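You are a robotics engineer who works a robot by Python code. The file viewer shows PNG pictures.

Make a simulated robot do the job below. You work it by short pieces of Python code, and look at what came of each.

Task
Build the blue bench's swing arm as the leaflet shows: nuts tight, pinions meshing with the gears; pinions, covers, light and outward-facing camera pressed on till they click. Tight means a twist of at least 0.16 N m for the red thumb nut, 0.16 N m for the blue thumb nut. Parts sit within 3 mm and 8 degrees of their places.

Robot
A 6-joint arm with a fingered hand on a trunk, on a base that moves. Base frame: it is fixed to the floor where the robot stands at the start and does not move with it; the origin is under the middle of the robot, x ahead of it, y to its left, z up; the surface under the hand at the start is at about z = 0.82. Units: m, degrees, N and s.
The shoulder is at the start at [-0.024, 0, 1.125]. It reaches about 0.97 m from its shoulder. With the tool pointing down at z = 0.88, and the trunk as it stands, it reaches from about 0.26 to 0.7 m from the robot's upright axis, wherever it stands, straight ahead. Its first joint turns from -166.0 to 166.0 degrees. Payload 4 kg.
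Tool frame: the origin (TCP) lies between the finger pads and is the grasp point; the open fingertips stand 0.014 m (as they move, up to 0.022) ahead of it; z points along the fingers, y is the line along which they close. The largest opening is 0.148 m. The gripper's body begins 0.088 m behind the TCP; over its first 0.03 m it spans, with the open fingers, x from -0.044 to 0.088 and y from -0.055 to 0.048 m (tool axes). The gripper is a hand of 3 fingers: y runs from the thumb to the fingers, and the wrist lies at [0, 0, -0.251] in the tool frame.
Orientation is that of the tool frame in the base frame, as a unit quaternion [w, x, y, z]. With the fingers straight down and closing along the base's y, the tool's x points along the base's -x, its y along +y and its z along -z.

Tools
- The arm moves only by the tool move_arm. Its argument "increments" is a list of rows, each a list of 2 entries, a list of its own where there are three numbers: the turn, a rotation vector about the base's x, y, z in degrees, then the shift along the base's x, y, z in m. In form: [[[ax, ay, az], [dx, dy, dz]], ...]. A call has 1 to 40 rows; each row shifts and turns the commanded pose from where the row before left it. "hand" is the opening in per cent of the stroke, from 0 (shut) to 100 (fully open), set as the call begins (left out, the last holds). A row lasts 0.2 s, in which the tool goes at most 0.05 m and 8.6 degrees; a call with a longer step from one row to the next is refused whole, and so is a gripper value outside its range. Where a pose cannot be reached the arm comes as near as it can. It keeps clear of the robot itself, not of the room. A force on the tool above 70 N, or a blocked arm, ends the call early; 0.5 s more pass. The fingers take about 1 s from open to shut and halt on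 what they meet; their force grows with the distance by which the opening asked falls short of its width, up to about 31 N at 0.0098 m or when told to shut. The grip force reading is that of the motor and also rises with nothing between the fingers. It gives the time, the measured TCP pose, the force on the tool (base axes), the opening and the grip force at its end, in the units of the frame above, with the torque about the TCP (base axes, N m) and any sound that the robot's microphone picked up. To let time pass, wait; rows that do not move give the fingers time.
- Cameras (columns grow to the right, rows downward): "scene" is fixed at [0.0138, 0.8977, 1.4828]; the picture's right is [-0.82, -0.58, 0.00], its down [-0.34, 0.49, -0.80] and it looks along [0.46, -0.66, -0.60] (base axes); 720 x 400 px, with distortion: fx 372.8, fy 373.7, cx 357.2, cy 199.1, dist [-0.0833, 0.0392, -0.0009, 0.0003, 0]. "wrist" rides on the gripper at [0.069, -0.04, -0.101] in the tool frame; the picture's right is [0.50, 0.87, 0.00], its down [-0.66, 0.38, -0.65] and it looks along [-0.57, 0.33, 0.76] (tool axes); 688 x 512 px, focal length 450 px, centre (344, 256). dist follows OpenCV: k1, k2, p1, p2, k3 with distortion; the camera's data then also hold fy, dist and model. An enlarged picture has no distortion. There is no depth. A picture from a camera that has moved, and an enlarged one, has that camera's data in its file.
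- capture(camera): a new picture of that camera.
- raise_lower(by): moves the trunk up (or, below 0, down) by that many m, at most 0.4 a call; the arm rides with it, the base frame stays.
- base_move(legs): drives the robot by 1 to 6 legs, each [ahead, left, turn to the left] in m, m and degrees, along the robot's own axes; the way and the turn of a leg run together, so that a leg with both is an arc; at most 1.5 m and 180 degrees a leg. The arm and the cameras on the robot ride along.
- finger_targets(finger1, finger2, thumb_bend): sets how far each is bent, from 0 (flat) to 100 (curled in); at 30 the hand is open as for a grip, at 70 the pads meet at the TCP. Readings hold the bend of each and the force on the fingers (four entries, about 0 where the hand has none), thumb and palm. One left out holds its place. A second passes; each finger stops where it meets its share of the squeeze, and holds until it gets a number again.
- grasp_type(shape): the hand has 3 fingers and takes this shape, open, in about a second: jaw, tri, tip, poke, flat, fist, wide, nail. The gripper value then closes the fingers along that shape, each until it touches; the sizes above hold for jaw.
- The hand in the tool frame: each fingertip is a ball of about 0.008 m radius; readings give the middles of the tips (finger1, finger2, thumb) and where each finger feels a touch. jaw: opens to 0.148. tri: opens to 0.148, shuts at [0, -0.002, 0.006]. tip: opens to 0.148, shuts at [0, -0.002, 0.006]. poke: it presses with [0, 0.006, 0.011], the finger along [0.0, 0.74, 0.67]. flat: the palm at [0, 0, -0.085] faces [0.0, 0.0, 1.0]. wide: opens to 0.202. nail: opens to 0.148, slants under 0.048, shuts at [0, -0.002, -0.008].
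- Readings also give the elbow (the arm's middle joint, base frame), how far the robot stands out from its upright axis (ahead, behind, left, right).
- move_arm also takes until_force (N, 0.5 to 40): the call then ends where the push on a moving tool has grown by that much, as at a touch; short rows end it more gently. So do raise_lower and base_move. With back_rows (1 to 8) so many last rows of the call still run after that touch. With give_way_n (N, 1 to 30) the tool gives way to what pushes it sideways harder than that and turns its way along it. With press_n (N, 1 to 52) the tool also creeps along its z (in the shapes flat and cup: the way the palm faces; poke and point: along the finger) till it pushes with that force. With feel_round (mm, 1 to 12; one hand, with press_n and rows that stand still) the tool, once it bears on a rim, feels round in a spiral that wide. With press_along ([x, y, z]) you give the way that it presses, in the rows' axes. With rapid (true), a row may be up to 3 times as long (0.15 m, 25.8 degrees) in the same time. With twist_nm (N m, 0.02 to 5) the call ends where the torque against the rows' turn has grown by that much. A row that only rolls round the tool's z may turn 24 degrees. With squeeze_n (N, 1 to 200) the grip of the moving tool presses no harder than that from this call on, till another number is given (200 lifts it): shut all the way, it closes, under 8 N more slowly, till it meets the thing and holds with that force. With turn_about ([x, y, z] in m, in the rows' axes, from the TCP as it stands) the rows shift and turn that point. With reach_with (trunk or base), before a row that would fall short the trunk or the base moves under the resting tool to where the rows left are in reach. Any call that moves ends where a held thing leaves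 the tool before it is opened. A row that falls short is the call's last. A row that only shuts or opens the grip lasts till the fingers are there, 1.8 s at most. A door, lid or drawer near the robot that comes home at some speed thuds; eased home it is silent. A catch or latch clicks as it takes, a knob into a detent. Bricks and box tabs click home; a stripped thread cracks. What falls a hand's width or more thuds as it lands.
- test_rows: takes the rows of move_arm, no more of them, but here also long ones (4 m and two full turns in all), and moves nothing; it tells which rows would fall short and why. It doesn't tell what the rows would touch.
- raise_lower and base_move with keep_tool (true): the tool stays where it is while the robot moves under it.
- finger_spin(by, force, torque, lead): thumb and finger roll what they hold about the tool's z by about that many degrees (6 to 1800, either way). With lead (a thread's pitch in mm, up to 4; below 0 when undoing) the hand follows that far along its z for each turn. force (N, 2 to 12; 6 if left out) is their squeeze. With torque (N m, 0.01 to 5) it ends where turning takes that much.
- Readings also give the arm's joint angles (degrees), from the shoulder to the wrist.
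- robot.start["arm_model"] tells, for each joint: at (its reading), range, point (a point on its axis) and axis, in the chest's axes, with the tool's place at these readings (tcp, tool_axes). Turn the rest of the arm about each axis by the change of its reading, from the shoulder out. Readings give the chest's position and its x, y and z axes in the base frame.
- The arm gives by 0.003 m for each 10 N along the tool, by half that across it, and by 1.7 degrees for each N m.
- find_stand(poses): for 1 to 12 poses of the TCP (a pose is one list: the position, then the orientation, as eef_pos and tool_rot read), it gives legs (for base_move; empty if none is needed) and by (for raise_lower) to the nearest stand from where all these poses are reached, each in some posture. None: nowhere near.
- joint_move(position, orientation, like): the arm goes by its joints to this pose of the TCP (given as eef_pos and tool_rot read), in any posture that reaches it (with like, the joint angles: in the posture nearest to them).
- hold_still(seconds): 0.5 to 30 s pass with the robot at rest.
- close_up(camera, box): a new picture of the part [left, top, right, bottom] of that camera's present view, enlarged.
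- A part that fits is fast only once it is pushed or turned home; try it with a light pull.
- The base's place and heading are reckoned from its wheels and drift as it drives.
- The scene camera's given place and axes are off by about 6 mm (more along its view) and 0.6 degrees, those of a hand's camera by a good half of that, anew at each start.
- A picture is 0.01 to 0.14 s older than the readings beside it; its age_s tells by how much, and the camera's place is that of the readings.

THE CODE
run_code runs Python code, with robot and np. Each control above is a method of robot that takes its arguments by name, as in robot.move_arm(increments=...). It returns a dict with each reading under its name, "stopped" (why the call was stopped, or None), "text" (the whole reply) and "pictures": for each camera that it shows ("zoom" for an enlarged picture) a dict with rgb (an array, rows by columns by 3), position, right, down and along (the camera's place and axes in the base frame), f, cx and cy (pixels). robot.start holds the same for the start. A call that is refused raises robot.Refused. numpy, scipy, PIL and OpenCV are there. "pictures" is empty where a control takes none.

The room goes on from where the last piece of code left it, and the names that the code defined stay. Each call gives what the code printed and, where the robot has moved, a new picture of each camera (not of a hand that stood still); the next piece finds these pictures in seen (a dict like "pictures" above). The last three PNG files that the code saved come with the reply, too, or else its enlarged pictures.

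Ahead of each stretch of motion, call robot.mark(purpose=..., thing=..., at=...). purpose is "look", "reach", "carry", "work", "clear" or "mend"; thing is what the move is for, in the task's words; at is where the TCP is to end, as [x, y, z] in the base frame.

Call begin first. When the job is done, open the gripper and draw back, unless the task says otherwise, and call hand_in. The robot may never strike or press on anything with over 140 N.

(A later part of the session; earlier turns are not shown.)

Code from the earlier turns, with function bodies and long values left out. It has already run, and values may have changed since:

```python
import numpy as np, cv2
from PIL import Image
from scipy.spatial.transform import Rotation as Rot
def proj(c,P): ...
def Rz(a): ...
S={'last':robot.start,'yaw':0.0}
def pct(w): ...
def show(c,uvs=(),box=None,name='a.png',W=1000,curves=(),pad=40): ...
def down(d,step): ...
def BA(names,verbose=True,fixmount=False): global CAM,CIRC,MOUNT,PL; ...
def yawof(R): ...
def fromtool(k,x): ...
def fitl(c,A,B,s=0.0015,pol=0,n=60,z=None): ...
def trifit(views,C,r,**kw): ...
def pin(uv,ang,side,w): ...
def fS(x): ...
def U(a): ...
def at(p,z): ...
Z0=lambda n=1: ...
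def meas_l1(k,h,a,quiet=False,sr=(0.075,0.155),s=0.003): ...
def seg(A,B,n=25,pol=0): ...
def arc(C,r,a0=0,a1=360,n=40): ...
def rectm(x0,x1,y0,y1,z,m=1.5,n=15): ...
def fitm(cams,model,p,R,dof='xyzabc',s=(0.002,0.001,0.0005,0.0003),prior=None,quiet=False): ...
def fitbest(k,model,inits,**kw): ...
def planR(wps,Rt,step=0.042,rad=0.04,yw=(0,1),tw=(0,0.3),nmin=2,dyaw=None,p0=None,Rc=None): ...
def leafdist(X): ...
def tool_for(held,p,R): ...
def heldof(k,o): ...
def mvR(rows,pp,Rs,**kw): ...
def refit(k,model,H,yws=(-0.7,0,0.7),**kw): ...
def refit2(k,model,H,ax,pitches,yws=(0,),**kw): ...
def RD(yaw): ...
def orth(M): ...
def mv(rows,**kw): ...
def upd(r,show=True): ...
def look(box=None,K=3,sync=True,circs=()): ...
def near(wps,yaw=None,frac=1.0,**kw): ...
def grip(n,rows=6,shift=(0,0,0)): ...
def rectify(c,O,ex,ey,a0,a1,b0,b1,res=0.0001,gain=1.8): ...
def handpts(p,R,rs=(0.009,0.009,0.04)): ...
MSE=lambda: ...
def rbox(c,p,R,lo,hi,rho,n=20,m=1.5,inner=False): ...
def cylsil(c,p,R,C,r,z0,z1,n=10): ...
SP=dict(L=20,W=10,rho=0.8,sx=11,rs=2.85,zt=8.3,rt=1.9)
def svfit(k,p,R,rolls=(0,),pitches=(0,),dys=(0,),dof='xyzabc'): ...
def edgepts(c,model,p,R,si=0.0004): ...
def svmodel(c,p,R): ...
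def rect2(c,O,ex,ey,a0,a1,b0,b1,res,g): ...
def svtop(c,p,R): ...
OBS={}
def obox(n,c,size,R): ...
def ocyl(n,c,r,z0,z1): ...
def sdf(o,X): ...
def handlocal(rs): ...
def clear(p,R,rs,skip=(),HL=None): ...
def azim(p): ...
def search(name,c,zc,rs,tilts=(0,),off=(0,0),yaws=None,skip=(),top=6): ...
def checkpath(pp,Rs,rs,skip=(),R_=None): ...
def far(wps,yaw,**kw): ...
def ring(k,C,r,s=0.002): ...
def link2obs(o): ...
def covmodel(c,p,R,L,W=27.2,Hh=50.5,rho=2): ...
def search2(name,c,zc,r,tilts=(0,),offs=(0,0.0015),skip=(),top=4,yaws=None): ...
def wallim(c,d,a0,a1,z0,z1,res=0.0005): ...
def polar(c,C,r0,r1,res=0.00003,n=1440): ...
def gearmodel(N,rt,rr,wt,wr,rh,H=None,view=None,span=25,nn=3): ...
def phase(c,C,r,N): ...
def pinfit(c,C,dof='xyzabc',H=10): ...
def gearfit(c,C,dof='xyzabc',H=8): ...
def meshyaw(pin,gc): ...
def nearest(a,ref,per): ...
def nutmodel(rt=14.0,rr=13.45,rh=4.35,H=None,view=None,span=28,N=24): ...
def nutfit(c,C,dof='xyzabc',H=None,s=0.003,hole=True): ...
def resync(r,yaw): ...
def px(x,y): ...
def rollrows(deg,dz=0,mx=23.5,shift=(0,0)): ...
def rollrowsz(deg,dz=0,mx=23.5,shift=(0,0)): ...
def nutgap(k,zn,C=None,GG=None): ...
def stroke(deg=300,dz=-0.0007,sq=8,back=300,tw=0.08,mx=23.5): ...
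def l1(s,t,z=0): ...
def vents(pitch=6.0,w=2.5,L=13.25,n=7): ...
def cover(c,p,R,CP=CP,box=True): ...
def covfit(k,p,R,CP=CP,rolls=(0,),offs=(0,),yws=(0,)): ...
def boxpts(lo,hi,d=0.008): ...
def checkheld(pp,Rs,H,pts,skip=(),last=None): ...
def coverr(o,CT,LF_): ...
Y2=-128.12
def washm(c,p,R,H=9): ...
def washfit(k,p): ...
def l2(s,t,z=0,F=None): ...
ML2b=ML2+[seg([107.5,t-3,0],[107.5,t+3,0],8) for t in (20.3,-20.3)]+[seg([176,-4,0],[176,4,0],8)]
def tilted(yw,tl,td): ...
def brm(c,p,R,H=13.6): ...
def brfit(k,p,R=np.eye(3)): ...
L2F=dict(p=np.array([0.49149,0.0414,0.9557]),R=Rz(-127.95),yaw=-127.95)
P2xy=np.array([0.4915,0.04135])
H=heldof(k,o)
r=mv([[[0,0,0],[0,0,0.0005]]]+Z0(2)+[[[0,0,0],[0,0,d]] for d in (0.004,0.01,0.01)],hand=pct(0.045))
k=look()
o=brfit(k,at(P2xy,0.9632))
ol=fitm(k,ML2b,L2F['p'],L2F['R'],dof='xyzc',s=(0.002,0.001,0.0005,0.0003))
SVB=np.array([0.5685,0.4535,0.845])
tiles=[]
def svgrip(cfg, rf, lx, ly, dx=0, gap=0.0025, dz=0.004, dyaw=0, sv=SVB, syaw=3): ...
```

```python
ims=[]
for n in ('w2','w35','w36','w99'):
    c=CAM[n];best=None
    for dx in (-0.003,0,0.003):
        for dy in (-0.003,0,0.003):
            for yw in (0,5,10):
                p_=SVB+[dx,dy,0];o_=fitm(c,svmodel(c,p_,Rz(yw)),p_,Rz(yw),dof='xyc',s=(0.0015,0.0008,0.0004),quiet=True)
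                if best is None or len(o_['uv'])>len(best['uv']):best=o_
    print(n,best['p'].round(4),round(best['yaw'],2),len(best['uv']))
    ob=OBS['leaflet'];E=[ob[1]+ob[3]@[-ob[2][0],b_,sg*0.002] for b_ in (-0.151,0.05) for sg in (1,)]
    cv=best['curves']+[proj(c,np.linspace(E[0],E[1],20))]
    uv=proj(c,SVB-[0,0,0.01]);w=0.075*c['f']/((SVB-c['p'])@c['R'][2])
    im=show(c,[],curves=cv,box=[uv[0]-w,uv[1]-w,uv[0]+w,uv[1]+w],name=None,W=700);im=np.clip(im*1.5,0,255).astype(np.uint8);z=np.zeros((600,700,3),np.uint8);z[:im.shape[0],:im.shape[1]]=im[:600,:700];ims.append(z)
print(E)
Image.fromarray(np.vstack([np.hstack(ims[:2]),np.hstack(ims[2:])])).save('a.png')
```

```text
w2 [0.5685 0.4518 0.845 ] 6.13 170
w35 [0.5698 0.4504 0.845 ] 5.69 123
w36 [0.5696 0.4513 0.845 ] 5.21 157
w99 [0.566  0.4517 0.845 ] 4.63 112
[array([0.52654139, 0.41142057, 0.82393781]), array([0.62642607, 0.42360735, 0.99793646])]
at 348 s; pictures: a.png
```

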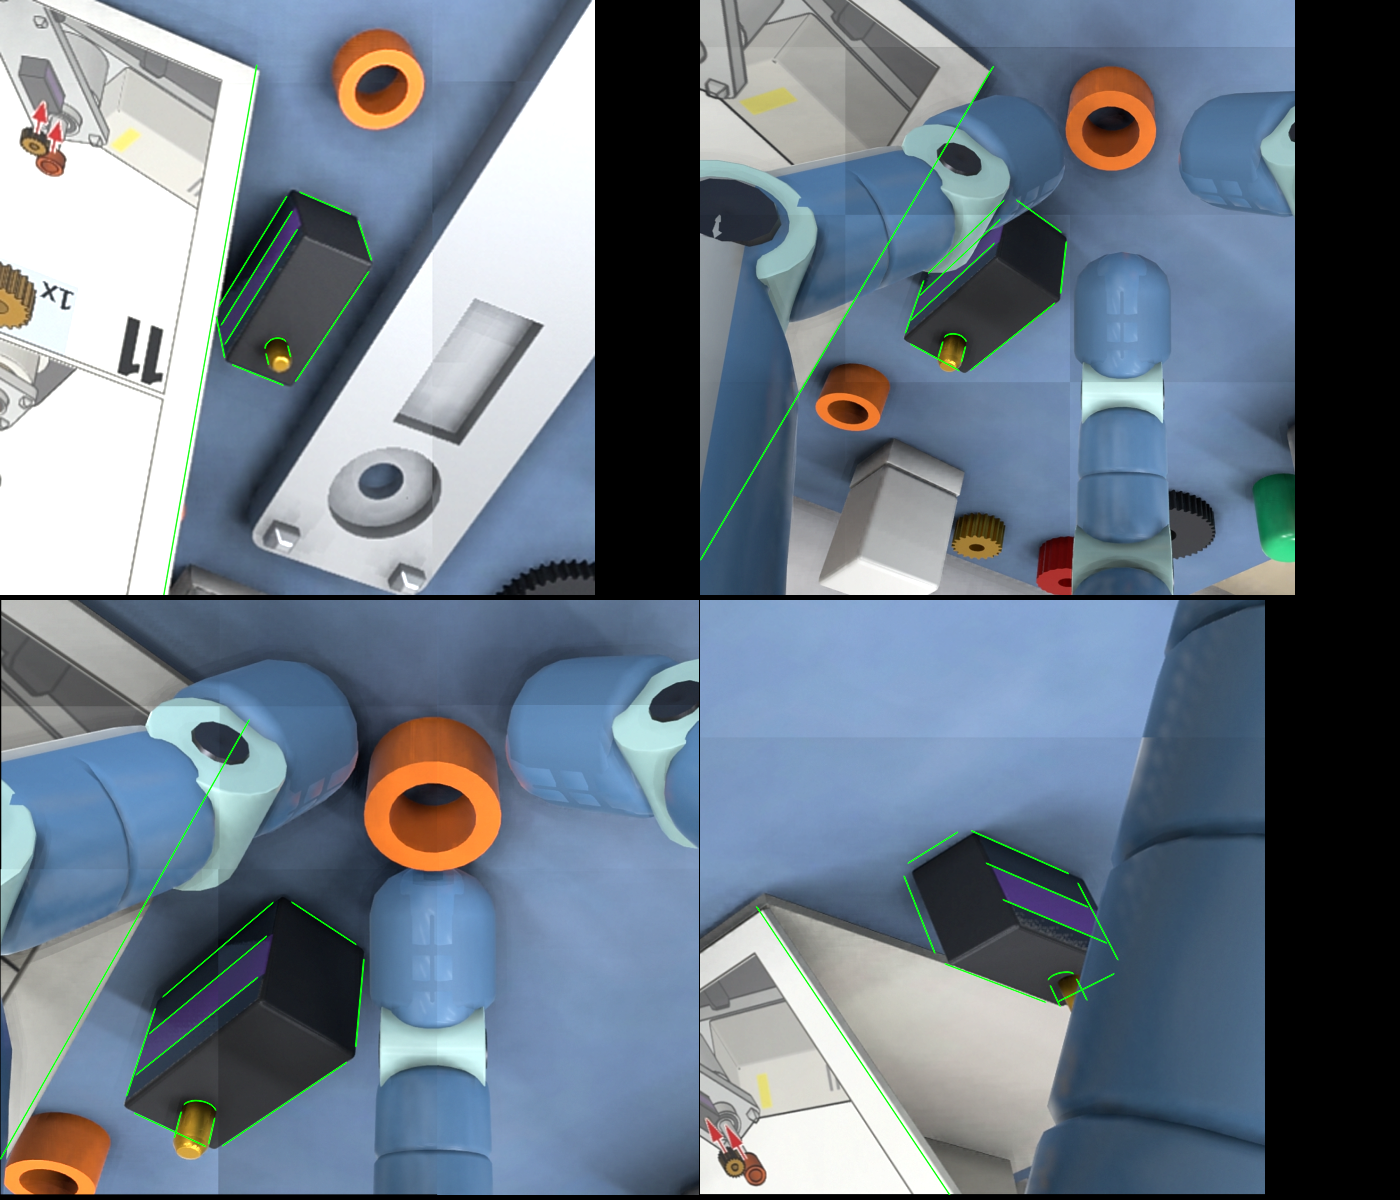

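```python
SVB=np.array([0.569,0.4515,0.845]);SVY=5.5
ob=OBS['leaflet'];OBS['leaflet']=('b',ob[1]-ob[3][:,0]*0.00075,ob[2]+[0.00075,0,0],ob[3])
obox('svB',SVB-[0,0,0.0125],[0.04,0.02,0.025],Rz(SVY));ocyl('svBshaft',SVB+0.0106*U(SVY),0.003,0.82,0.8535)
def endgrip(sv,syaw,lx,ly,gap=0.003,dz=0.0045,rf=0.009,tg=0.005):
    R=Rz(syaw)@Rot.from_rotvec(np.radians([-ly,lx,0])).as_matrix()@RD(-90)
    mid=sv+U(syaw)*(0.020+0.008+gap)-[0,0,dz]
    p=mid-R@[0,rf/2,0.0065]
    return p,R,[rf,rf,0.040+0.016+gap+tg-rf/2]
def clearall(p,R,rs,skip=(),top=4):
    Hh,lab=handlocal(rs);X=np.array(p)+Hh[:,:3]@R.T;out={}
    for n,o_ in OBS.items():
        if n in skip: continue
        d=sdf(o_,X)-Hh[:,3]
        for l_ in set(lab): out[(n,l_)]=round(float(min(d[i] for i in range(len(lab)) if lab[i]==l_))*1e3,1)
    return sorted([(v,)+k_ for k_,v in out.items()])[:top]
SV2=l2(42.5,0,18,L2F);SV2Y=L2F['yaw']+180
for ly in (12,15,18,21):
    for lx in (-5,0,5):
        p,R,rs=endgrip(SVB,SVY,lx,ly);a=clearall(p,R,rs,('svB',),3)
        p,R,rs=endgrip(SV2+[0,0,0.004],SV2Y,lx,ly,gap=-0.003);b=clearall(p,R,rs,(),3);print(ly,lx,a,'|',b)
```

```text
12 -5 [(9.6, 'svBshaft', 'f1'), (9.8, 'svBshaft', 'f0'), (10.3, 'leaflet', 'body')] | [(0.8, 'bear2', 'f0'), (3.4, 'post2', 'f1'), (3.8, 'bear2', 'f1')]
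12 0 [(8.4, 'leaflet', 'body'), (9.7, 'svBshaft', 'f1'), (9.8, 'svBshaft', 'f0')] | [(0.8, 'bear2', 'f0'), (2.8, 'post2', 'f1'), (3.8, 'bear2', 'f1')]
12 5 [(8.5, 'leaflet', 'body'), (9.8, 'svBshaft', 'f0'), (9.8, 'svBshaft', 'f1')] | [(0.8, 'bear2', 'f0'), (2.3, 'post2', 'f1'), (3.7, 'bear2', 'f1')]
15 -5 [(9.6, 'svBshaft', 'f1'), (9.8, 'svBshaft', 'f0'), (15.0, 'leaflet', 'f1')] | [(0.4, 'bear2', 'f0'), (3.0, 'post2', 'f1'), (4.1, 'bear2', 'f1')]
15 0 [(9.7, 'svBshaft', 'f1'), (9.8, 'svBshaft', 'f0'), (14.2, 'leaflet', 'body')] | [(0.4, 'bear2', 'f0'), (2.4, 'post2', 'f1'), (4.1, 'bear2', 'f1')]
15 5 [(9.7, 'svBshaft', 'f0'), (9.8, 'svBshaft', 'f1'), (14.2, 'leaflet', 'body')] | [(0.4, 'bear2', 'f0'), (1.8, 'post2', 'f1'), (4.1, 'bear2', 'f1')]
18 -5 [(9.5, 'svBshaft', 'f1'), (9.8, 'svBshaft', 'f0'), (19.0, 'leaflet', 'f1')] | [(0.0, 'bear2', 'f0'), (2.6, 'post2', 'f1'), (4.2, 'post2', 'f0')]
18 0 [(9.7, 'svBshaft', 'f1'), (9.8, 'svBshaft', 'f0'), (20.1, 'leaflet', 'body')] | [(0.0, 'bear2', 'f0'), (2.0, 'post2', 'f1'), (4.2, 'post2', 'f0')]
18 5 [(9.7, 'svBshaft', 'f0'), (9.8, 'svBshaft', 'f1'), (20.1, 'leaflet', 'body')] | [(0.1, 'bear2', 'f0'), (1.4, 'post2', 'f1'), (4.3, 'post2', 'f0')]
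21 -5 [(9.4, 'svBshaft', 'f1'), (9.8, 'svBshaft', 'f0'), (22.2, 'leaflet', 'f1')] | [(-0.4, 'bear2', 'f0'), (2.1, 'post2', 'f1'), (4.1, 'post2', 'f0')]
21 0 [(9.6, 'svBshaft', 'f1'), (9.7, 'svBshaft', 'f0'), (25.2, 'leaflet', 'f2')] | [(-0.3, 'bear2', 'f0'), (1.3, 'post2', 'f1'), (4.2, 'post2', 'f0')]
21 5 [(9.6, 'svBshaft', 'f0'), (9.8, 'svBshaft', 'f1'), (25.2, 'sheet', 'f1')] | [(-0.3, 'bear2', 'f0'), (0.6, 'post2', 'f1'), (4.2, 'post2', 'f0')]
at 348 s; pictures: none, as the robot has not moved
```

```python
gp,RG,rs=endgrip(SVB,SVY,3,12.5)
hov=gp-RG@[0,0,0.034]+[0,0.004,0];print(gp,hov,yawof(RG))
wps=[at(S['cmd'],1.035),[0.48,0.22,1.03],[0.51,0.47,0.96],hov-RG@[0,0,0.03]+[0,0.008,0],hov]
pp,Rs=far(wps,SVY-90,Rt=RG,rs=0.02,test=True,yw=(0.15,0.8),tw=(0.3,0.75),step=0.038,rad=0.03,skip=('post2','bear2'))
print(clearall(hov,RG,rs))
robot.mark(purpose='reach',thing='servo',at=[float(x) for x in gp])
assert checkpath(pp,Rs,[0.031]*3,('post2','bear2'))>0.006
r=far(wps,SVY-90,Rt=RG,yw=(0.15,0.8),tw=(0.3,0.75),step=0.038,rad=0.03,squeeze_n=10)
r=robot.finger_targets(finger1=69,finger2=69,thumb_bend=42);upd(r);print(r['fingertips'])
k=look()
o=svfit(k,SVB,Rz(SVY),dys=(-2,0,2),dof='xyzc');print(o['res'])
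show(k,[o['uv']],curves=o['curves'],name='a.png',pad=150);None
```

```text
[0.59558282 0.45549806 0.84707073] [0.59663503 0.46698897 0.88021857] -84.16621467111594
  path clearance ((0.0125, 'leaflet', 'f1'), 23) of 27 rows; end (0.0146, 'svBshaft', 'f2')
27 every row is in reach
fingertips at the last pose, as now bent (base frame): [[0.609, 0.493, 0.869], [0.614, 0.441, 0.88], [0.566, 0.463, 0.876]]
[(19.1, 'leaflet', 'f1'), (20.9, 'svBshaft', 'f1'), (22.1, 'leaflet', 'body'), (22.7, 'svB', 'f0')]
  path clearance ((0.0078, 'leaflet', 'f1'), 23) of 27 rows; end (0.0168, 'leaflet', 'f1')
t 353.8 F [-0.9, 0.5, -0.6] M [-0.01, 0.02, -0.02] op 0.0457 g 0.0 ff [0.0, 0.1, 0.0, 0.0] q [-32, 45, 80, -16, 58, 37] []
  aim [0.5966 0.467  0.8802] -84.83 | meas [0.5987 0.4663 0.8803] d mm [ 2.  -0.7  0.1] yaw -83.90 tilt [ -1.98 -12.52]
t 355.1 F [0.5, 0.2, 0.1] M [-0.01, 0.0, 0.04] op 0.0556 g 0.1 ff [0.0, 0.1, 0.1, 0.1] q [-32, 45, 80, -16, 58, 37] ['mean force: [-0.08, -0.09, 0.16]']
[[0.0185, 0.0099, 0.0077], [-0.0173, 0.0102, 0.0078], [0.0, -0.0576, 0.0066]]
locate w115 leaf 0 shift [0. 0. 0.] [0. 0. 0.] rms 0.00 TCP [0.59859 0.46648 0.88068] tilt [ -1.97 -12.51] yaw -83.90
  actual-command mm [ 2.  -0.5  0.5]
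fit p [0.57109 0.45113 0.84432] yaw 5.11 zaxis deg [0. 0.] inl 177 / 200 rms 0.058 sd [0.02 0.09 0.13 2.42]
{0: (12, 0.07), 1: (20, 0.0), 2: (20, 0.02), 3: (20, 0.01), 4: (20, 0.01), 5: (14, 0.13), 6: (20, 0.01), 7: (9, -0.02), 8: (10, 0.08), 9: (20, -0.01), 10: (12, -0.15)}
at 355 s; pictures: scene, wrist, t.png, a.png
```

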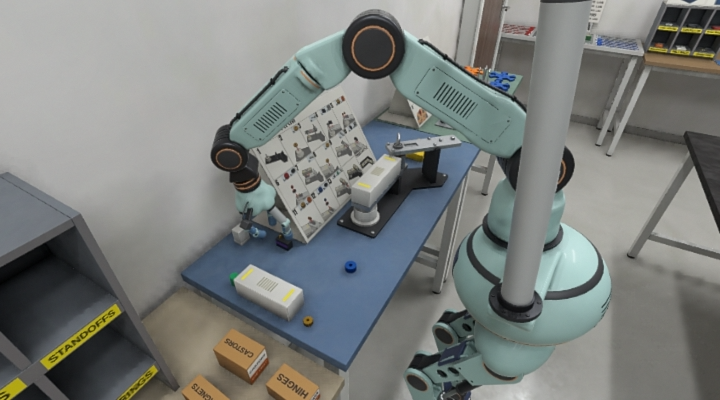

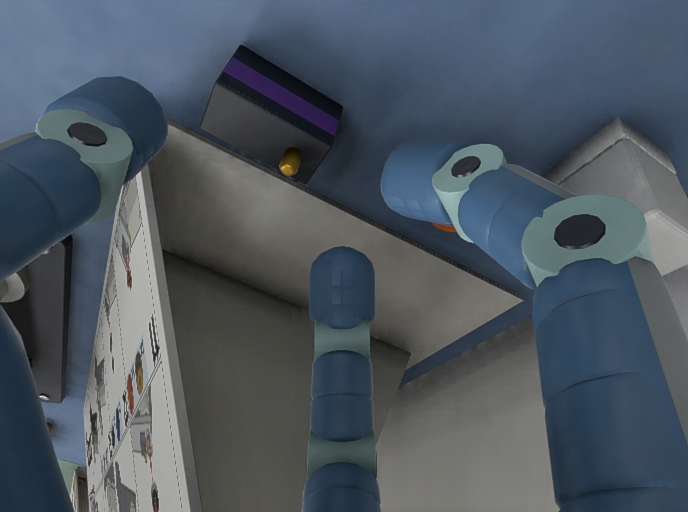

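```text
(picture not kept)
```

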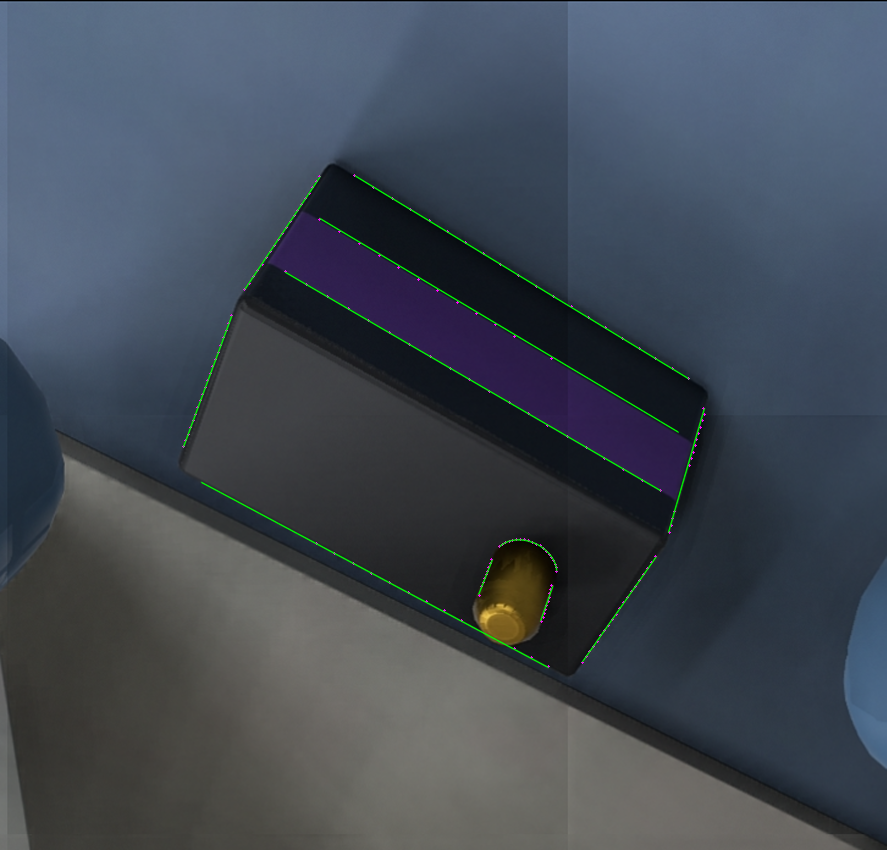

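```python
print(S['last']['bend'])
r=robot.finger_targets(finger1=69,finger2=69);upd(r);print(r['fingertips'],r['bend'])
SVo=o
```

```text
[62.0, 63.0, 44.0]
t 356.0 F [0.3, -0.2, 0.2] M [0.0, -0.05, 0.0] op 0.0509 g 0.0 ff [0.1, 0.0, 0.0, 0.1] q [-32, 45, 80, -16, 58, 37] ['mean force: [0.06, -0.31, -0.15]']
[[0.0089, 0.0051, 0.0062], [-0.0092, 0.0055, 0.0056], [0.0002, -0.0602, 0.0061]] [69.0, 69.0, 43.0]
at 356 s; pictures: scene, wrist
```

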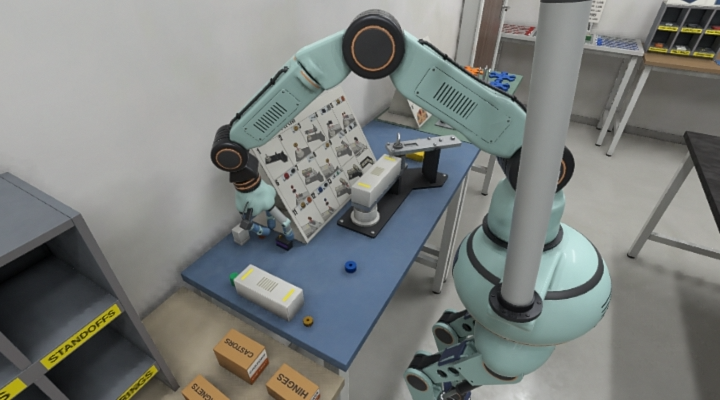

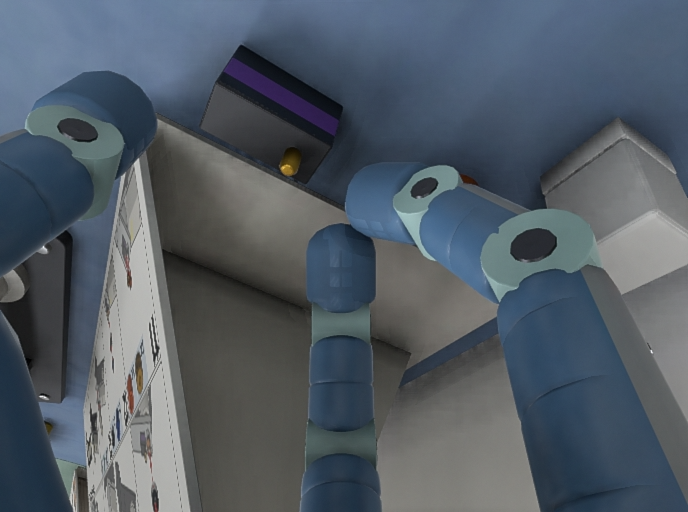

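```python
SVB=SVo['p'];SVY=SVo['yaw']
obox('svB',SVB-[0,0,0.0125],[0.04,0.02,0.025],Rz(SVY));ocyl('svBshaft',SVB+0.0106*U(SVY),0.003,0.82,0.853)
gp,RG,rs=endgrip(SVB,SVY,2.5,12.5,gap=0.0035,rf=0.0105,dz=0.005);rs[2]=0.060
print(gp,clearall(gp,RG,rs))
r=near([gp-RG@[0,0,0.018],gp],Rt=RG,step=0.01,rad=0.008,until_force=2.5)
k=look()
o=svfit(k,SVB,Rz(SVY),dys=(-2,0,2),dof='xyzc');print(o['res'])
def tipsin(k,o): 
    T=np.array([o['R'].T@(fromtool(k,t)-o['p']) for t in S['last']['fingertips']])*1e3;print('  tips in part',T.round(1).tolist());return T
tipsin(k,o)
show(k,[o['uv']],curves=o['curves'],name='a.png',pad=150);None
```

```text
[0.59739012 0.45491501 0.84588805] [(2.5, 'svB', 'f0'), (2.6, 'svB', 'f1'), (4.7, 'svB', 'f2'), (8.5, 'leaflet', 'body')]
t 358.0 F [0.1, 0.6, 0.0] M [0.03, 0.0, 0.0] op 0.0509 g 0.1 ff [0.1, 0.0, 0.1, 0.0] q [-32, 47, 83, -18, 53, 39] []
  aim [0.5974 0.4549 0.8459] -84.46 | meas [0.5949 0.4556 0.8471] d mm [-2.5  0.7  1.2] yaw -84.63 tilt [ -1.36 -12.57]
locate w116 leaf 0 shift [0. 0. 0.] [0. 0. 0.] rms 0.00 TCP [0.59493 0.45561 0.84707] tilt [ -1.36 -12.57] yaw -84.63
  actual-command mm [-1.1  0.3  1.5]
fit p [0.56959 0.45076 0.84406] yaw 5.05 zaxis deg [0. 0.] inl 161 / 200 rms 0.051 sd [0.03 0.1  0.1  2.54]
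{0: (19, 0.02), 1: (20, 0.01), 2: (18, 0.0), 3: (20, -0.0), 4: (12, 0.03), 5: (6, 0.2), 6: (20, 0.01), 7: (10, -0.01), 8: (10, 0.1), 9: (20, -0.01), 10: (6, -0.17)}
  tips in part [[30.4, 9.9, -5.2], [31.0, -7.6, -0.7], [-34.7, 1.7, -0.4]]
at 358 s; pictures: scene, wrist, t.png, a.png
```

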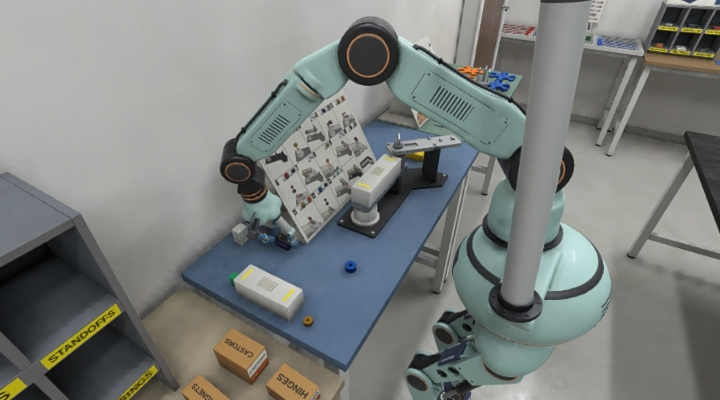

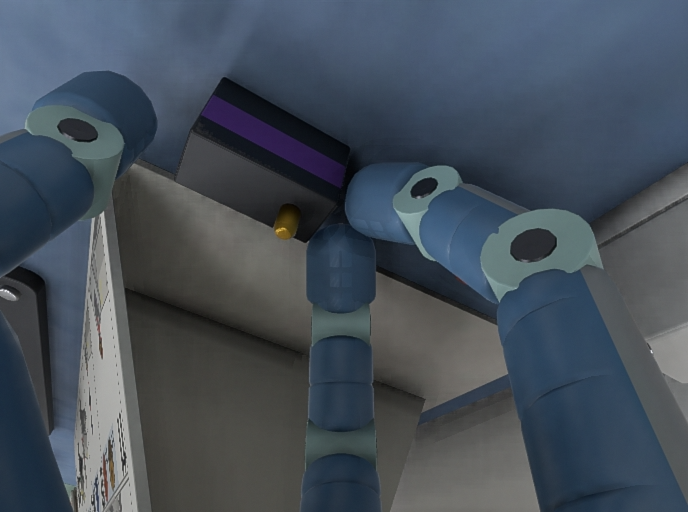

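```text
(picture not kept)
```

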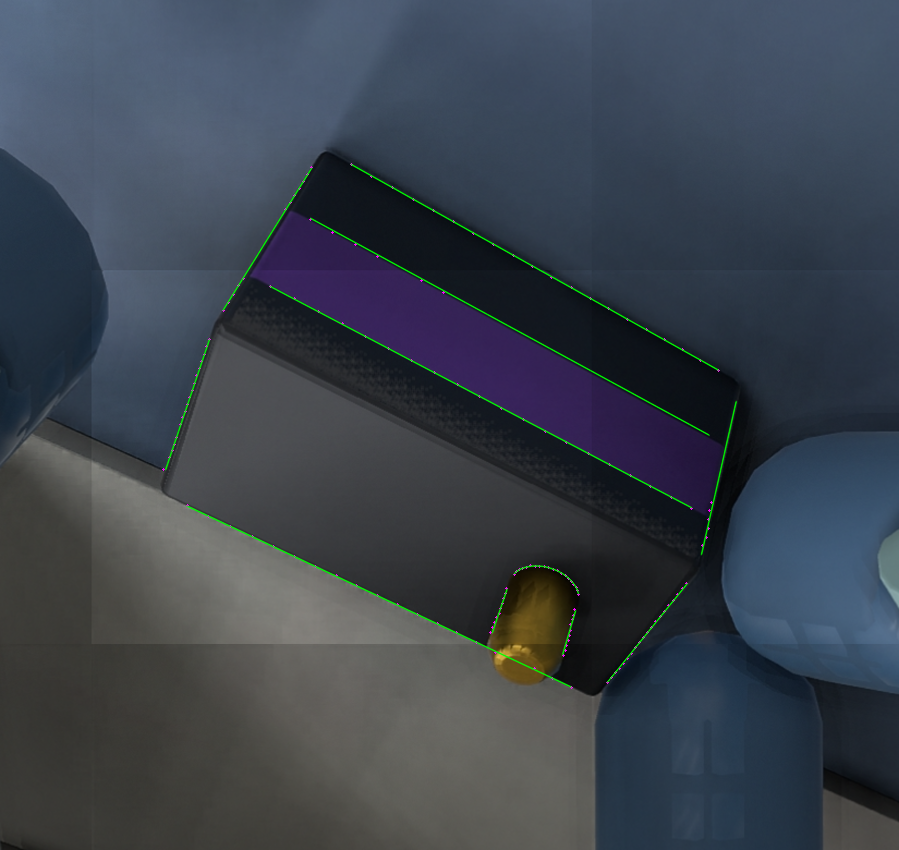

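```python
d=o['R']@np.array([-0.0012,-0.0009,-0.0022])
r=mv([[[0,0,0],[float(x) for x in d]]]+Z0(1))
k=look(box=[150,50,430,300]);o=svfit(k,o['p'],o['R'],dys=(-1,0,1),dof='xyzc');T=tipsin(k,o)
if abs(T[0,1]+T[1,1])<2.6 and -6<T[1,2]<-1.5:
    r=robot.finger_targets(finger1=70,finger2=70,thumb_bend=57);upd(r)
    r=mv(Z0(3));print(r['fingertips'],r.get('touch'))
    k=look(box=[150,50,430,300]);o=svfit(k,o['p']+U(SVY)*0.002,o['R'],dys=(-1,0,1),pitches=(-3,0,3));T=tipsin(k,o)
show(k,[o['uv']],curves=o['curves'],name='a.png',pad=150);None
```

```text
t 358.6 F [0.5, -0.4, -0.2] M [-0.01, -0.01, 0.02] op 0.0509 g 0.0 ff [0.0, 0.1, 0.1, 0.0] q [-32, 47, 83, -18, 52, 39] []
  aim [0.5938 0.4546 0.8449] -84.63 | meas [0.5943 0.4564 0.8442] d mm [ 0.5  1.8 -0.6] yaw -84.66 tilt [ -1.34 -12.54]
locate w117 leaf 0 shift [0. 0. 0.] [0. 0. 0.] rms 0.00 TCP [0.59433 0.45638 0.84425] tilt [ -1.34 -12.54] yaw -84.66
  actual-command mm [-0.3  2.   0.4]
fit p [0.57032 0.45134 0.84403] yaw 4.99 zaxis deg [0. 0.] inl 137 / 200 rms 0.047 sd [0.03 0.12 0.13 2.62]
  tips in part [[29.1, 10.3, -8.0], [29.7, -7.3, -3.5], [-36.0, 2.0, -3.2]]
at 359 s; pictures: scene, wrist, t.png, a.png
```

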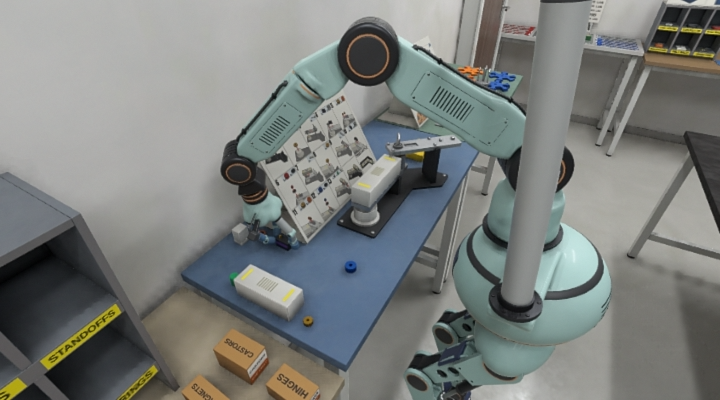

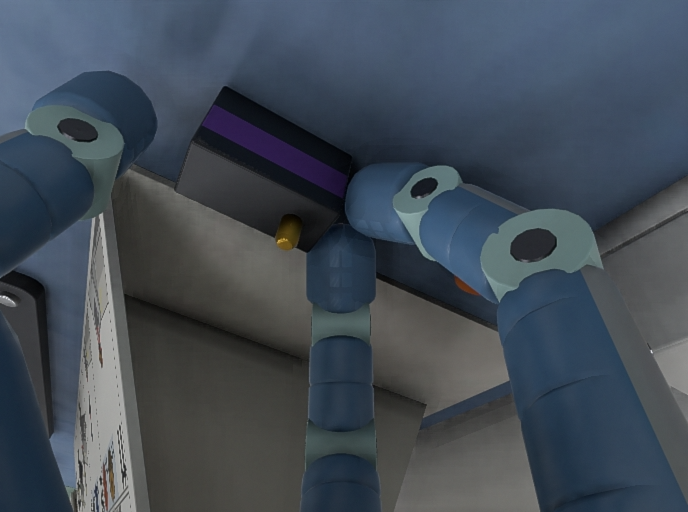

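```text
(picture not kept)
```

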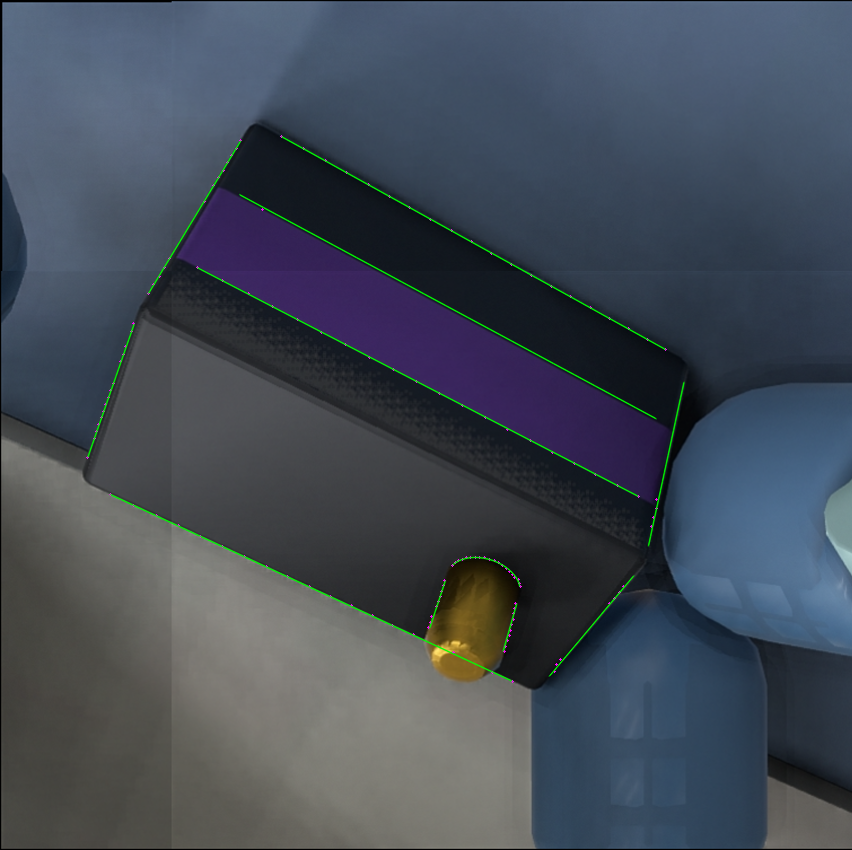

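```python
d=o['R']@np.array([0,-0.0013,0.0003])
r=mv([[[0,0,0],[float(x) for x in d]]]+Z0(1))
k=look(box=[150,50,430,300]);o=svfit(k,o['p'],o['R'],dys=(-1,0,1),dof='xyzc');T=tipsin(k,o)
if abs(T[0,1]+T[1,1])<2.6 and -6<T[1,2]<-1.5:
    r=robot.finger_targets(finger1=70,finger2=70,thumb_bend=57);upd(r)
    r=mv(Z0(3));print(r['fingertips'],r.get('touch'))
    k=look(box=[150,50,430,300]);o=svfit(k,o['p']+U(SVY)*0.002,o['R'],dys=(-1,0,1),pitches=(-3,0,3));T=tipsin(k,o)
show(k,[o['uv']],curves=o['curves'],name='a.png',pad=150);None
```

```text
t 359.0 F [-0.1, -0.3, -0.2] M [-0.02, 0.0, 0.01] op 0.0509 g 0.0 ff [0.1, 0.0, 0.0, 0.0] q [-31, 47, 83, -18, 52, 39] []
  aim [0.5944 0.4551 0.8445] -84.66 | meas [0.5963 0.4537 0.8445] d mm [ 1.9 -1.4 -0.1] yaw -84.61 tilt [ -1.31 -12.6 ]
locate w118 leaf 0 shift [0. 0. 0.] [0. 0. 0.] rms 0.00 TCP [0.59629 0.45369 0.84445] tilt [ -1.31 -12.6 ] yaw -84.61
  actual-command mm [1.7 0.  0.2]
fit p [0.57222 0.45076 0.84429] yaw 5.03 zaxis deg [0. 0.] inl 152 / 200 rms 0.068 sd [0.06 0.12 0.13 2.83]
  tips in part [[29.0, 8.1, -8.0], [29.6, -9.4, -3.5], [-36.2, -0.1, -3.3]]
t 360.2 F [-0.5, 0.9, 1.5] M [0.01, -0.02, -0.01] op 0.0369 g 9.6 ff [5.5, 5.0, 9.5, 0.0] q [-31, 47, 83, -18, 52, 39] ['mean force: [-0.01, 0.19, 0.64]']
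t 360.9 F [-0.7, 0.3, 1.5] M [0.02, -0.01, -0.02] op 0.0368 g 10.3 ff [5.7, 5.2, 9.7, 0.0] q [-31, 47, 83, -18, 52, 39] ['mean force: [0.01, 0.31, 1.5]']
  aim [0.5963 0.4537 0.8445] -84.61 | meas [0.5952 0.4546 0.8444] d mm [-1.1  1.  -0.1] yaw -84.61 tilt [ -1.3 -12.6]
[[0.0064, 0.0057, 0.0069], [-0.0081, 0.0061, 0.007], [0.0002, -0.0444, 0.0063]] [[0.0058, 0.0005, 0.0066], [-0.007, 0.0005, 0.0065], [0.0007, -0.0408, 0.0056]]
locate w119 leaf 0 shift [0. 0. 0.] [0. 0. 0.] rms 0.00 TCP [0.59515 0.45465 0.84436] tilt [ -1.3 -12.6] yaw -84.61
  actual-command mm [0. 1. 0.]
fit p [0.57519 0.45182 0.84403] yaw 4.26 zaxis deg [1.34 0.08] inl 142 / 200 rms 0.068 sd [0.07 0.15 0.15 4.16 7.75 7.25]
  tips in part [[25.6, 6.1, -7.4], [26.2, -8.0, -4.4], [-24.4, -0.3, -4.6]]
at 361 s; pictures: scene, wrist, t.png, a.png
```

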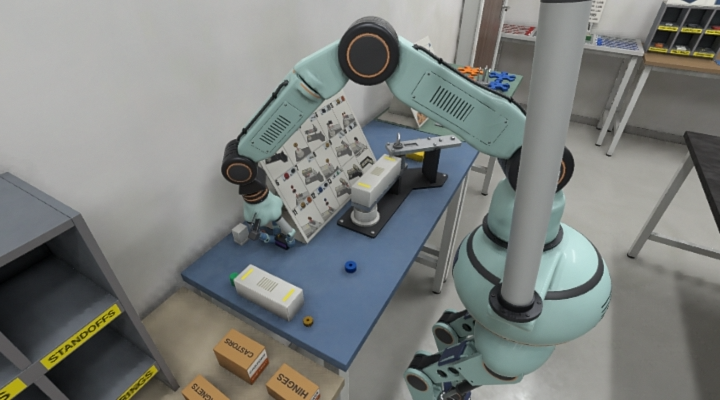

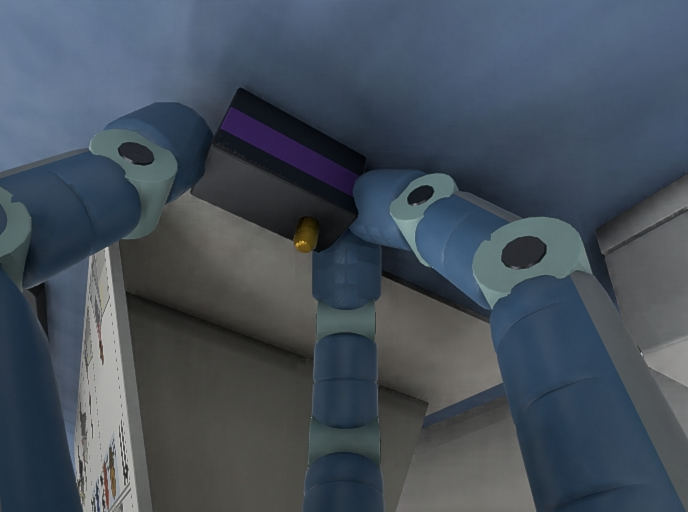

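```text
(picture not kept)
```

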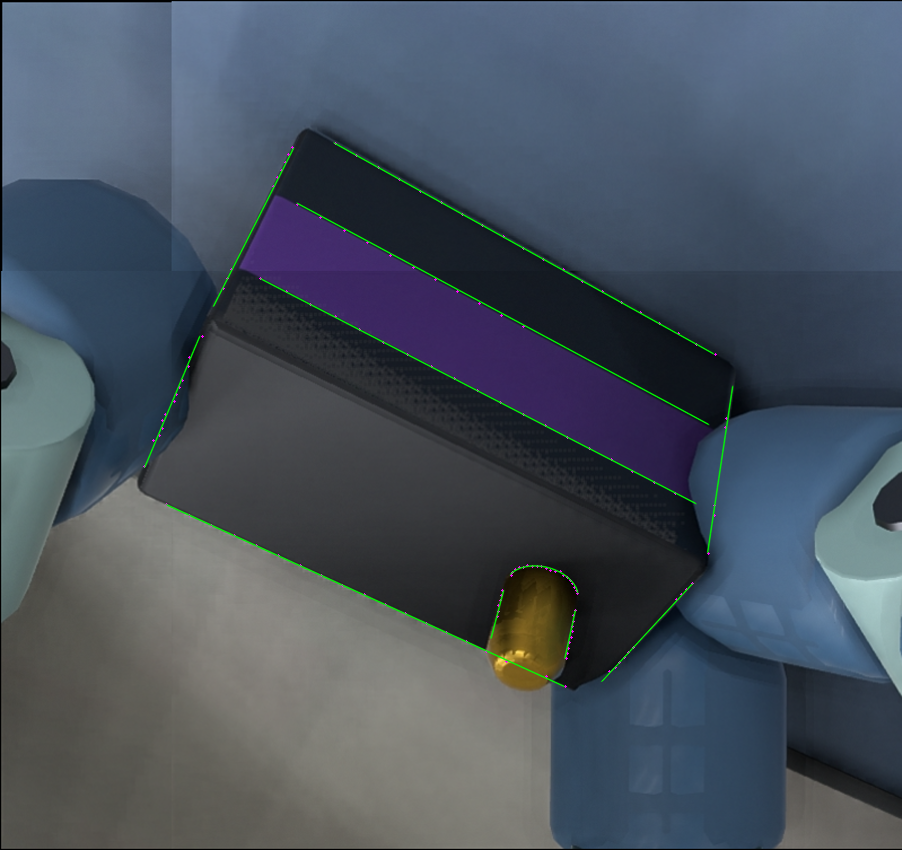

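```python
H=heldof(k,o)
SV2=l2(42.5,0,18,L2F);SV2Y=L2F['yaw']+180
pt,Rt=tool_for(H,l2(44.5,0,33,L2F),Rz(SV2Y));print(pt,yawof(Rt),np.degrees(Rt[:2,2]))
wps=[S['cmd']+[0,0.008,0.03],[0.575,0.485,0.92],[0.49,0.42,1.0],[0.455,0.12,1.05],at(pt+U(Y2)*0.008,1.045),pt]
rs=[0.009,0.009,0.045]
pp,Rs=far(wps,yawof(Rt),Rt=Rt,rs=rs,skip=('svB','svBshaft'),test=True,step=0.036,rad=0.025,tw=(0.3,0.8),yw=(0.3,0.85))
checkheld(pp,Rs,H,boxpts([-0.02,-0.01,-0.025],[0.02,0.01,0.008],0.005),skip=('svB','svBshaft'))
print(clearall(pt,Rt,rs))
```

```text
[0.47543312 0.02298575 0.98949441] -37.120321480488805 [ 9.27959751 -8.40733879]
  path clearance ((0.0043, 'post2', 'f1'), 25) of 25 rows; end (0.0043, 'post2', 'f1')
25 every row is in reach
fingertips at the last pose, as now bent (base frame): [[0.474, 0.03, 0.98], [0.486, 0.021, 0.984], [0.448, -0.015, 0.984]]
  held clearance [(0.0084, 'link2', 25), (0.0096, 'bear2', 25), (0.0185, 'post2', 25), (0.0205, 'washB', 25), (0.0229, 'sheet', 1)] of 25
[(4.3, 'post2', 'f1'), (6.6, 'post2', 'f0'), (10.8, 'bear2', 'f0'), (13.9, 'bear2', 'f1')]
at 361 s; pictures: scene, wrist
```

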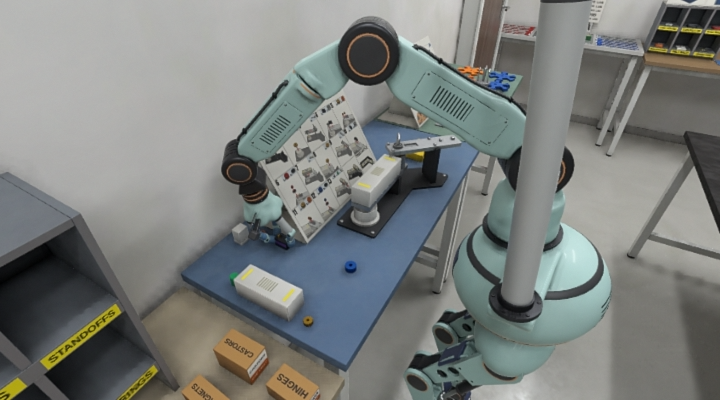

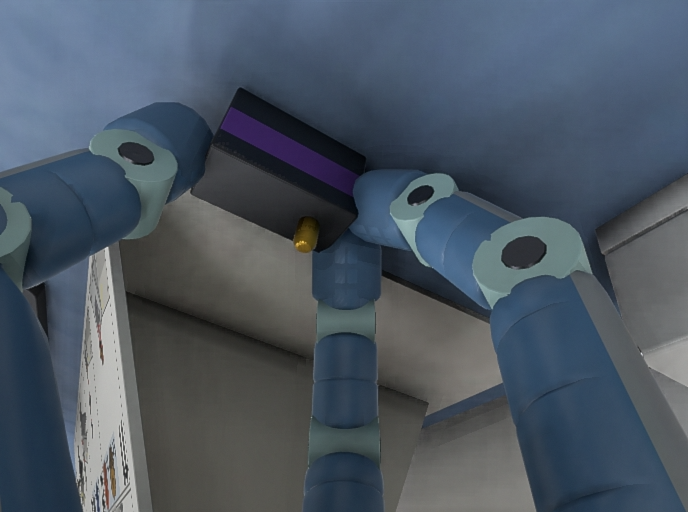

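```python
pt,Rt=tool_for(H,l2(46.5,0,35,L2F),Rz(SV2Y))
wps[-1]=pt;wps[-2]=at(pt+U(Y2)*0.008,1.045)
robot.mark(purpose='carry',thing='servo',at=[float(x) for x in pt-[0,0,0.013]-U(Y2)*0.004])
r=far(wps,yawof(Rt),Rt=Rt,rs=rs,skip=('svB','svBshaft'),step=0.036,rad=0.025,tw=(0.3,0.8),yw=(0.3,0.85),need=0.005)
OBS.pop('svB');OBS.pop('svBshaft')
k=look()
o=svfit(k,fromtool(k,H['p']),k['TR']@H['R'],dys=(-1,0,1),pitches=(-3,0,3),rolls=(-3,0,3));T=tipsin(k,o)
ol=fitbest(k,ML2b,[(L2F['p']+[dx,dy,0],L2F['R']) for dx in (-0.001,0.001) for dy in (-0.001,0.001)],dof='xyzc',s=(0.002,0.001,0.0005,0.0003));print(ol['res'])
def sverr(o,ol):
    e=[ol['R'].T@(o['p']+o['R']@np.array([s,0,-25])*1e-3-l2(42.5-s,0,0,ol))*1e3 for s in (20,0,-20)]
    print('  bottom error shaft end/mid/far (s,t,z)',np.round(e,2).tolist(),'yaw',round((o['yaw']-ol['yaw'])%360-180,2))
sverr(o,ol);sverr(o,L2F)
show(k,[o['uv'],ol['uv']],curves=o['curves'],name='a.png',pad=50);None
```

```text
path clearance ((0.0058, 'post2', 'f1'), 25) of 25 rows; end (0.0058, 'post2', 'f1')
t 366.2 F [0.3, -0.1, -0.5] M [-0.01, -0.02, -0.03] op 0.0366 g 9.8 ff [5.3, 5.0, 9.1, 0.0] q [25, 6, 129, -2, 26, -75] []
  aim [0.4742 0.0214 0.9915] -36.77 | meas [0.4738 0.0203 0.9895] d mm [-0.5 -1.1 -1.9] yaw -37.16 tilt [ 9.09 -8.58]
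locate w120 leaf 37 shift [ 0.85  0.23 -0.53] [-0.02  0.02  0.02] rms 0.39 TCP [0.4746  0.02057 0.98902] tilt [ 9.07 -8.59] yaw -37.13
  actual-command mm [ 0.4 -0.8 -2.5]
fit p [0.46334 0.004   0.98815] yaw 51.72 zaxis deg [-0.08  1.25] inl 154 / 200 rms 0.066 sd [0.11 0.07 0.12 4.42 4.21 5.34]
  tips in part [[25.5, 6.4, -6.9], [26.2, -7.8, -4.0], [-24.4, -0.3, -4.7]]
fit p [0.49097 0.04219 0.9557 ] yaw -127.62 zaxis deg [0. 0.] inl 122 / 284 rms 0.063 sd [0.07 0.05 0.09 1.16]
{0: (18, 0.12), 1: (26, 0.01), 2: (28, -0.0), 3: (4, -0.04), 4: (0, None), 5: (15, -0.05), 6: (4, -0.03), 7: (13, 0.1), 8: (6, -0.05), 9: (8, 0.01), 10: (0, None), 11: (0, None)}
  bottom error shaft end/mid/far (s,t,z) [[5.03, 2.02, 7.14], [5.03, 1.79, 7.46], [5.03, 1.56, 7.79]] yaw -0.67
  bottom error shaft end/mid/far (s,t,z) [[4.72, 1.29, 7.13], [4.71, 1.17, 7.46], [4.71, 1.05, 7.78]] yaw -0.33
at 366 s; pictures: scene, wrist, t.png, a.png
```

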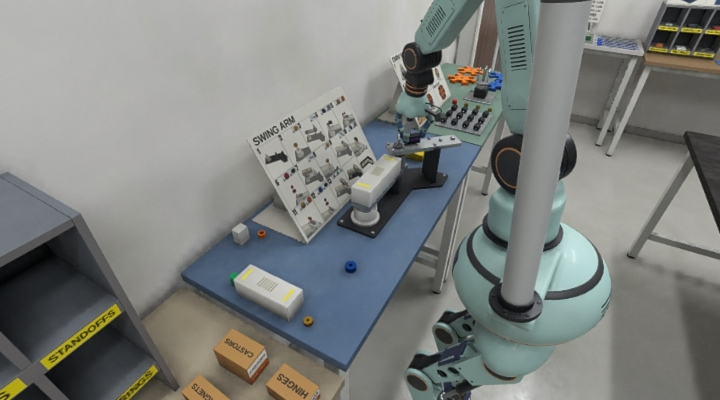

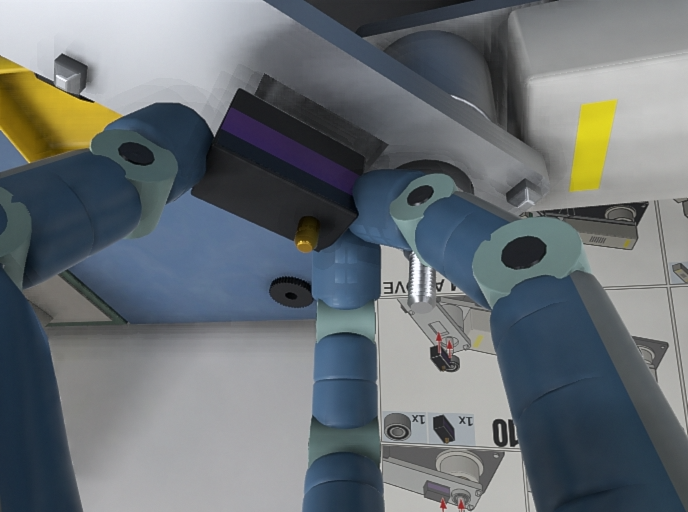

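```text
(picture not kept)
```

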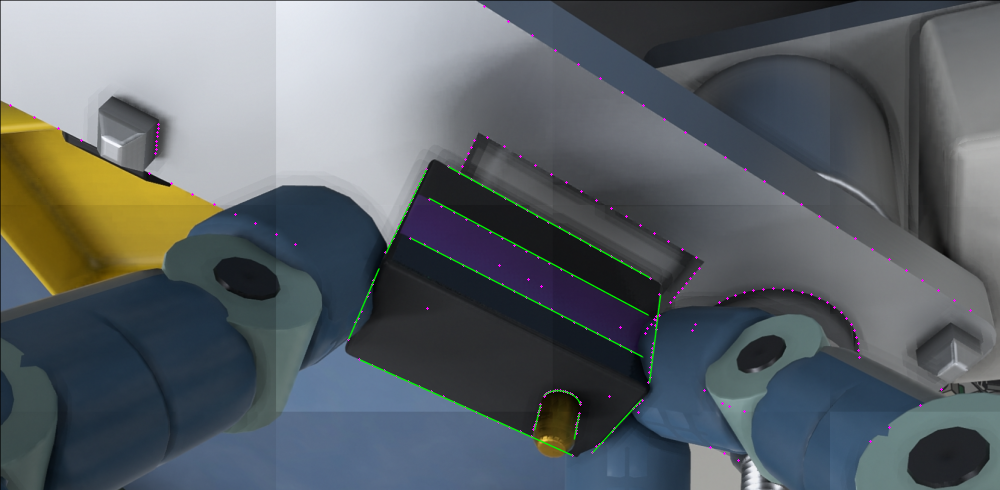

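```python
H=heldof(k,o)
pt,Rt=tool_for(H,l2(43.1,0.3,27.5,ol),Rz(ol['yaw']+180-0.1))
r=near([pt],Rt=Rt,step=0.003,tw=(0,1),until_force=2.5)
k=look()
o=svfit(k,fromtool(k,H['p']),k['TR']@H['R'],dys=(-1,0,1),pitches=(-1,1),rolls=(-1,1))
ol=fitbest(k,ML2b,[(L2F['p']+[dx,dy,0],L2F['R']) for dx in (-0.001,0.001) for dy in (-0.001,0.001)],dof='xyzc',s=(0.002,0.001,0.0005,0.0003));print(ol['res'])
sverr(o,ol)
show(k,[o['uv']],curves=[ol['curves'][i] for i in (5,6,7,8)],name='a.png',pad=50);None
```

```text
t 367.5 F [0.6, 1.1, 1.1] M [0.03, -0.04, -0.01] op 0.0366 g 10.1 ff [5.4, 5.1, 9.2, 0.0] q [25, 6, 129, 1, 26, -78] []
  aim [0.476  0.0245 0.9844] -36.57 | meas [0.4761 0.0235 0.9855] d mm [ 0.1 -1.1  1.1] yaw -36.83 tilt [ 9.48 -7.29]
locate w121 leaf 33 shift [ 0.7  -0.05  0.15] [ 0.09  0.01 -0.03] rms 0.28 TCP [0.47678 0.02341 0.98563] tilt [ 9.46 -7.21] yaw -36.88
  actual-command mm [ 1.1 -1.7 -0.5]
fit p [0.4657  0.00674 0.98428] yaw 52.08 zaxis deg [-0.35  0.07] inl 161 / 200 rms 0.074 sd [0.12 0.07 0.13 4.54 4.29 5.57]
fit p [0.49111 0.04206 0.95572] yaw -127.55 zaxis deg [0. 0.] inl 113 / 284 rms 0.058 sd [0.08 0.06 0.1  1.3 ]
{0: (14, 0.03), 1: (24, 0.01), 2: (24, 0.0), 3: (1, 0.04), 4: (0, None), 5: (15, -0.07), 6: (13, 0.02), 7: (7, 0.12), 8: (7, -0.15), 9: (8, 0.03), 10: (0, None), 11: (0, None)}
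  bottom error shaft end/mid/far (s,t,z) [[0.92, 1.65, 3.61], [0.92, 1.52, 3.56], [0.92, 1.39, 3.5]] yaw -0.37
at 368 s; pictures: scene, wrist, t.png, a.png
```

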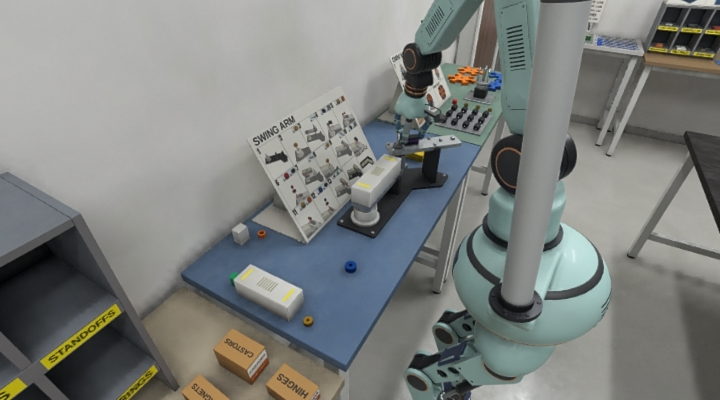

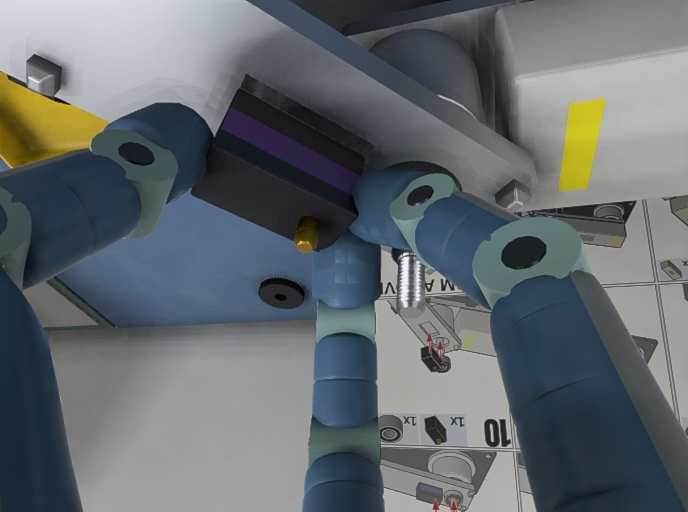

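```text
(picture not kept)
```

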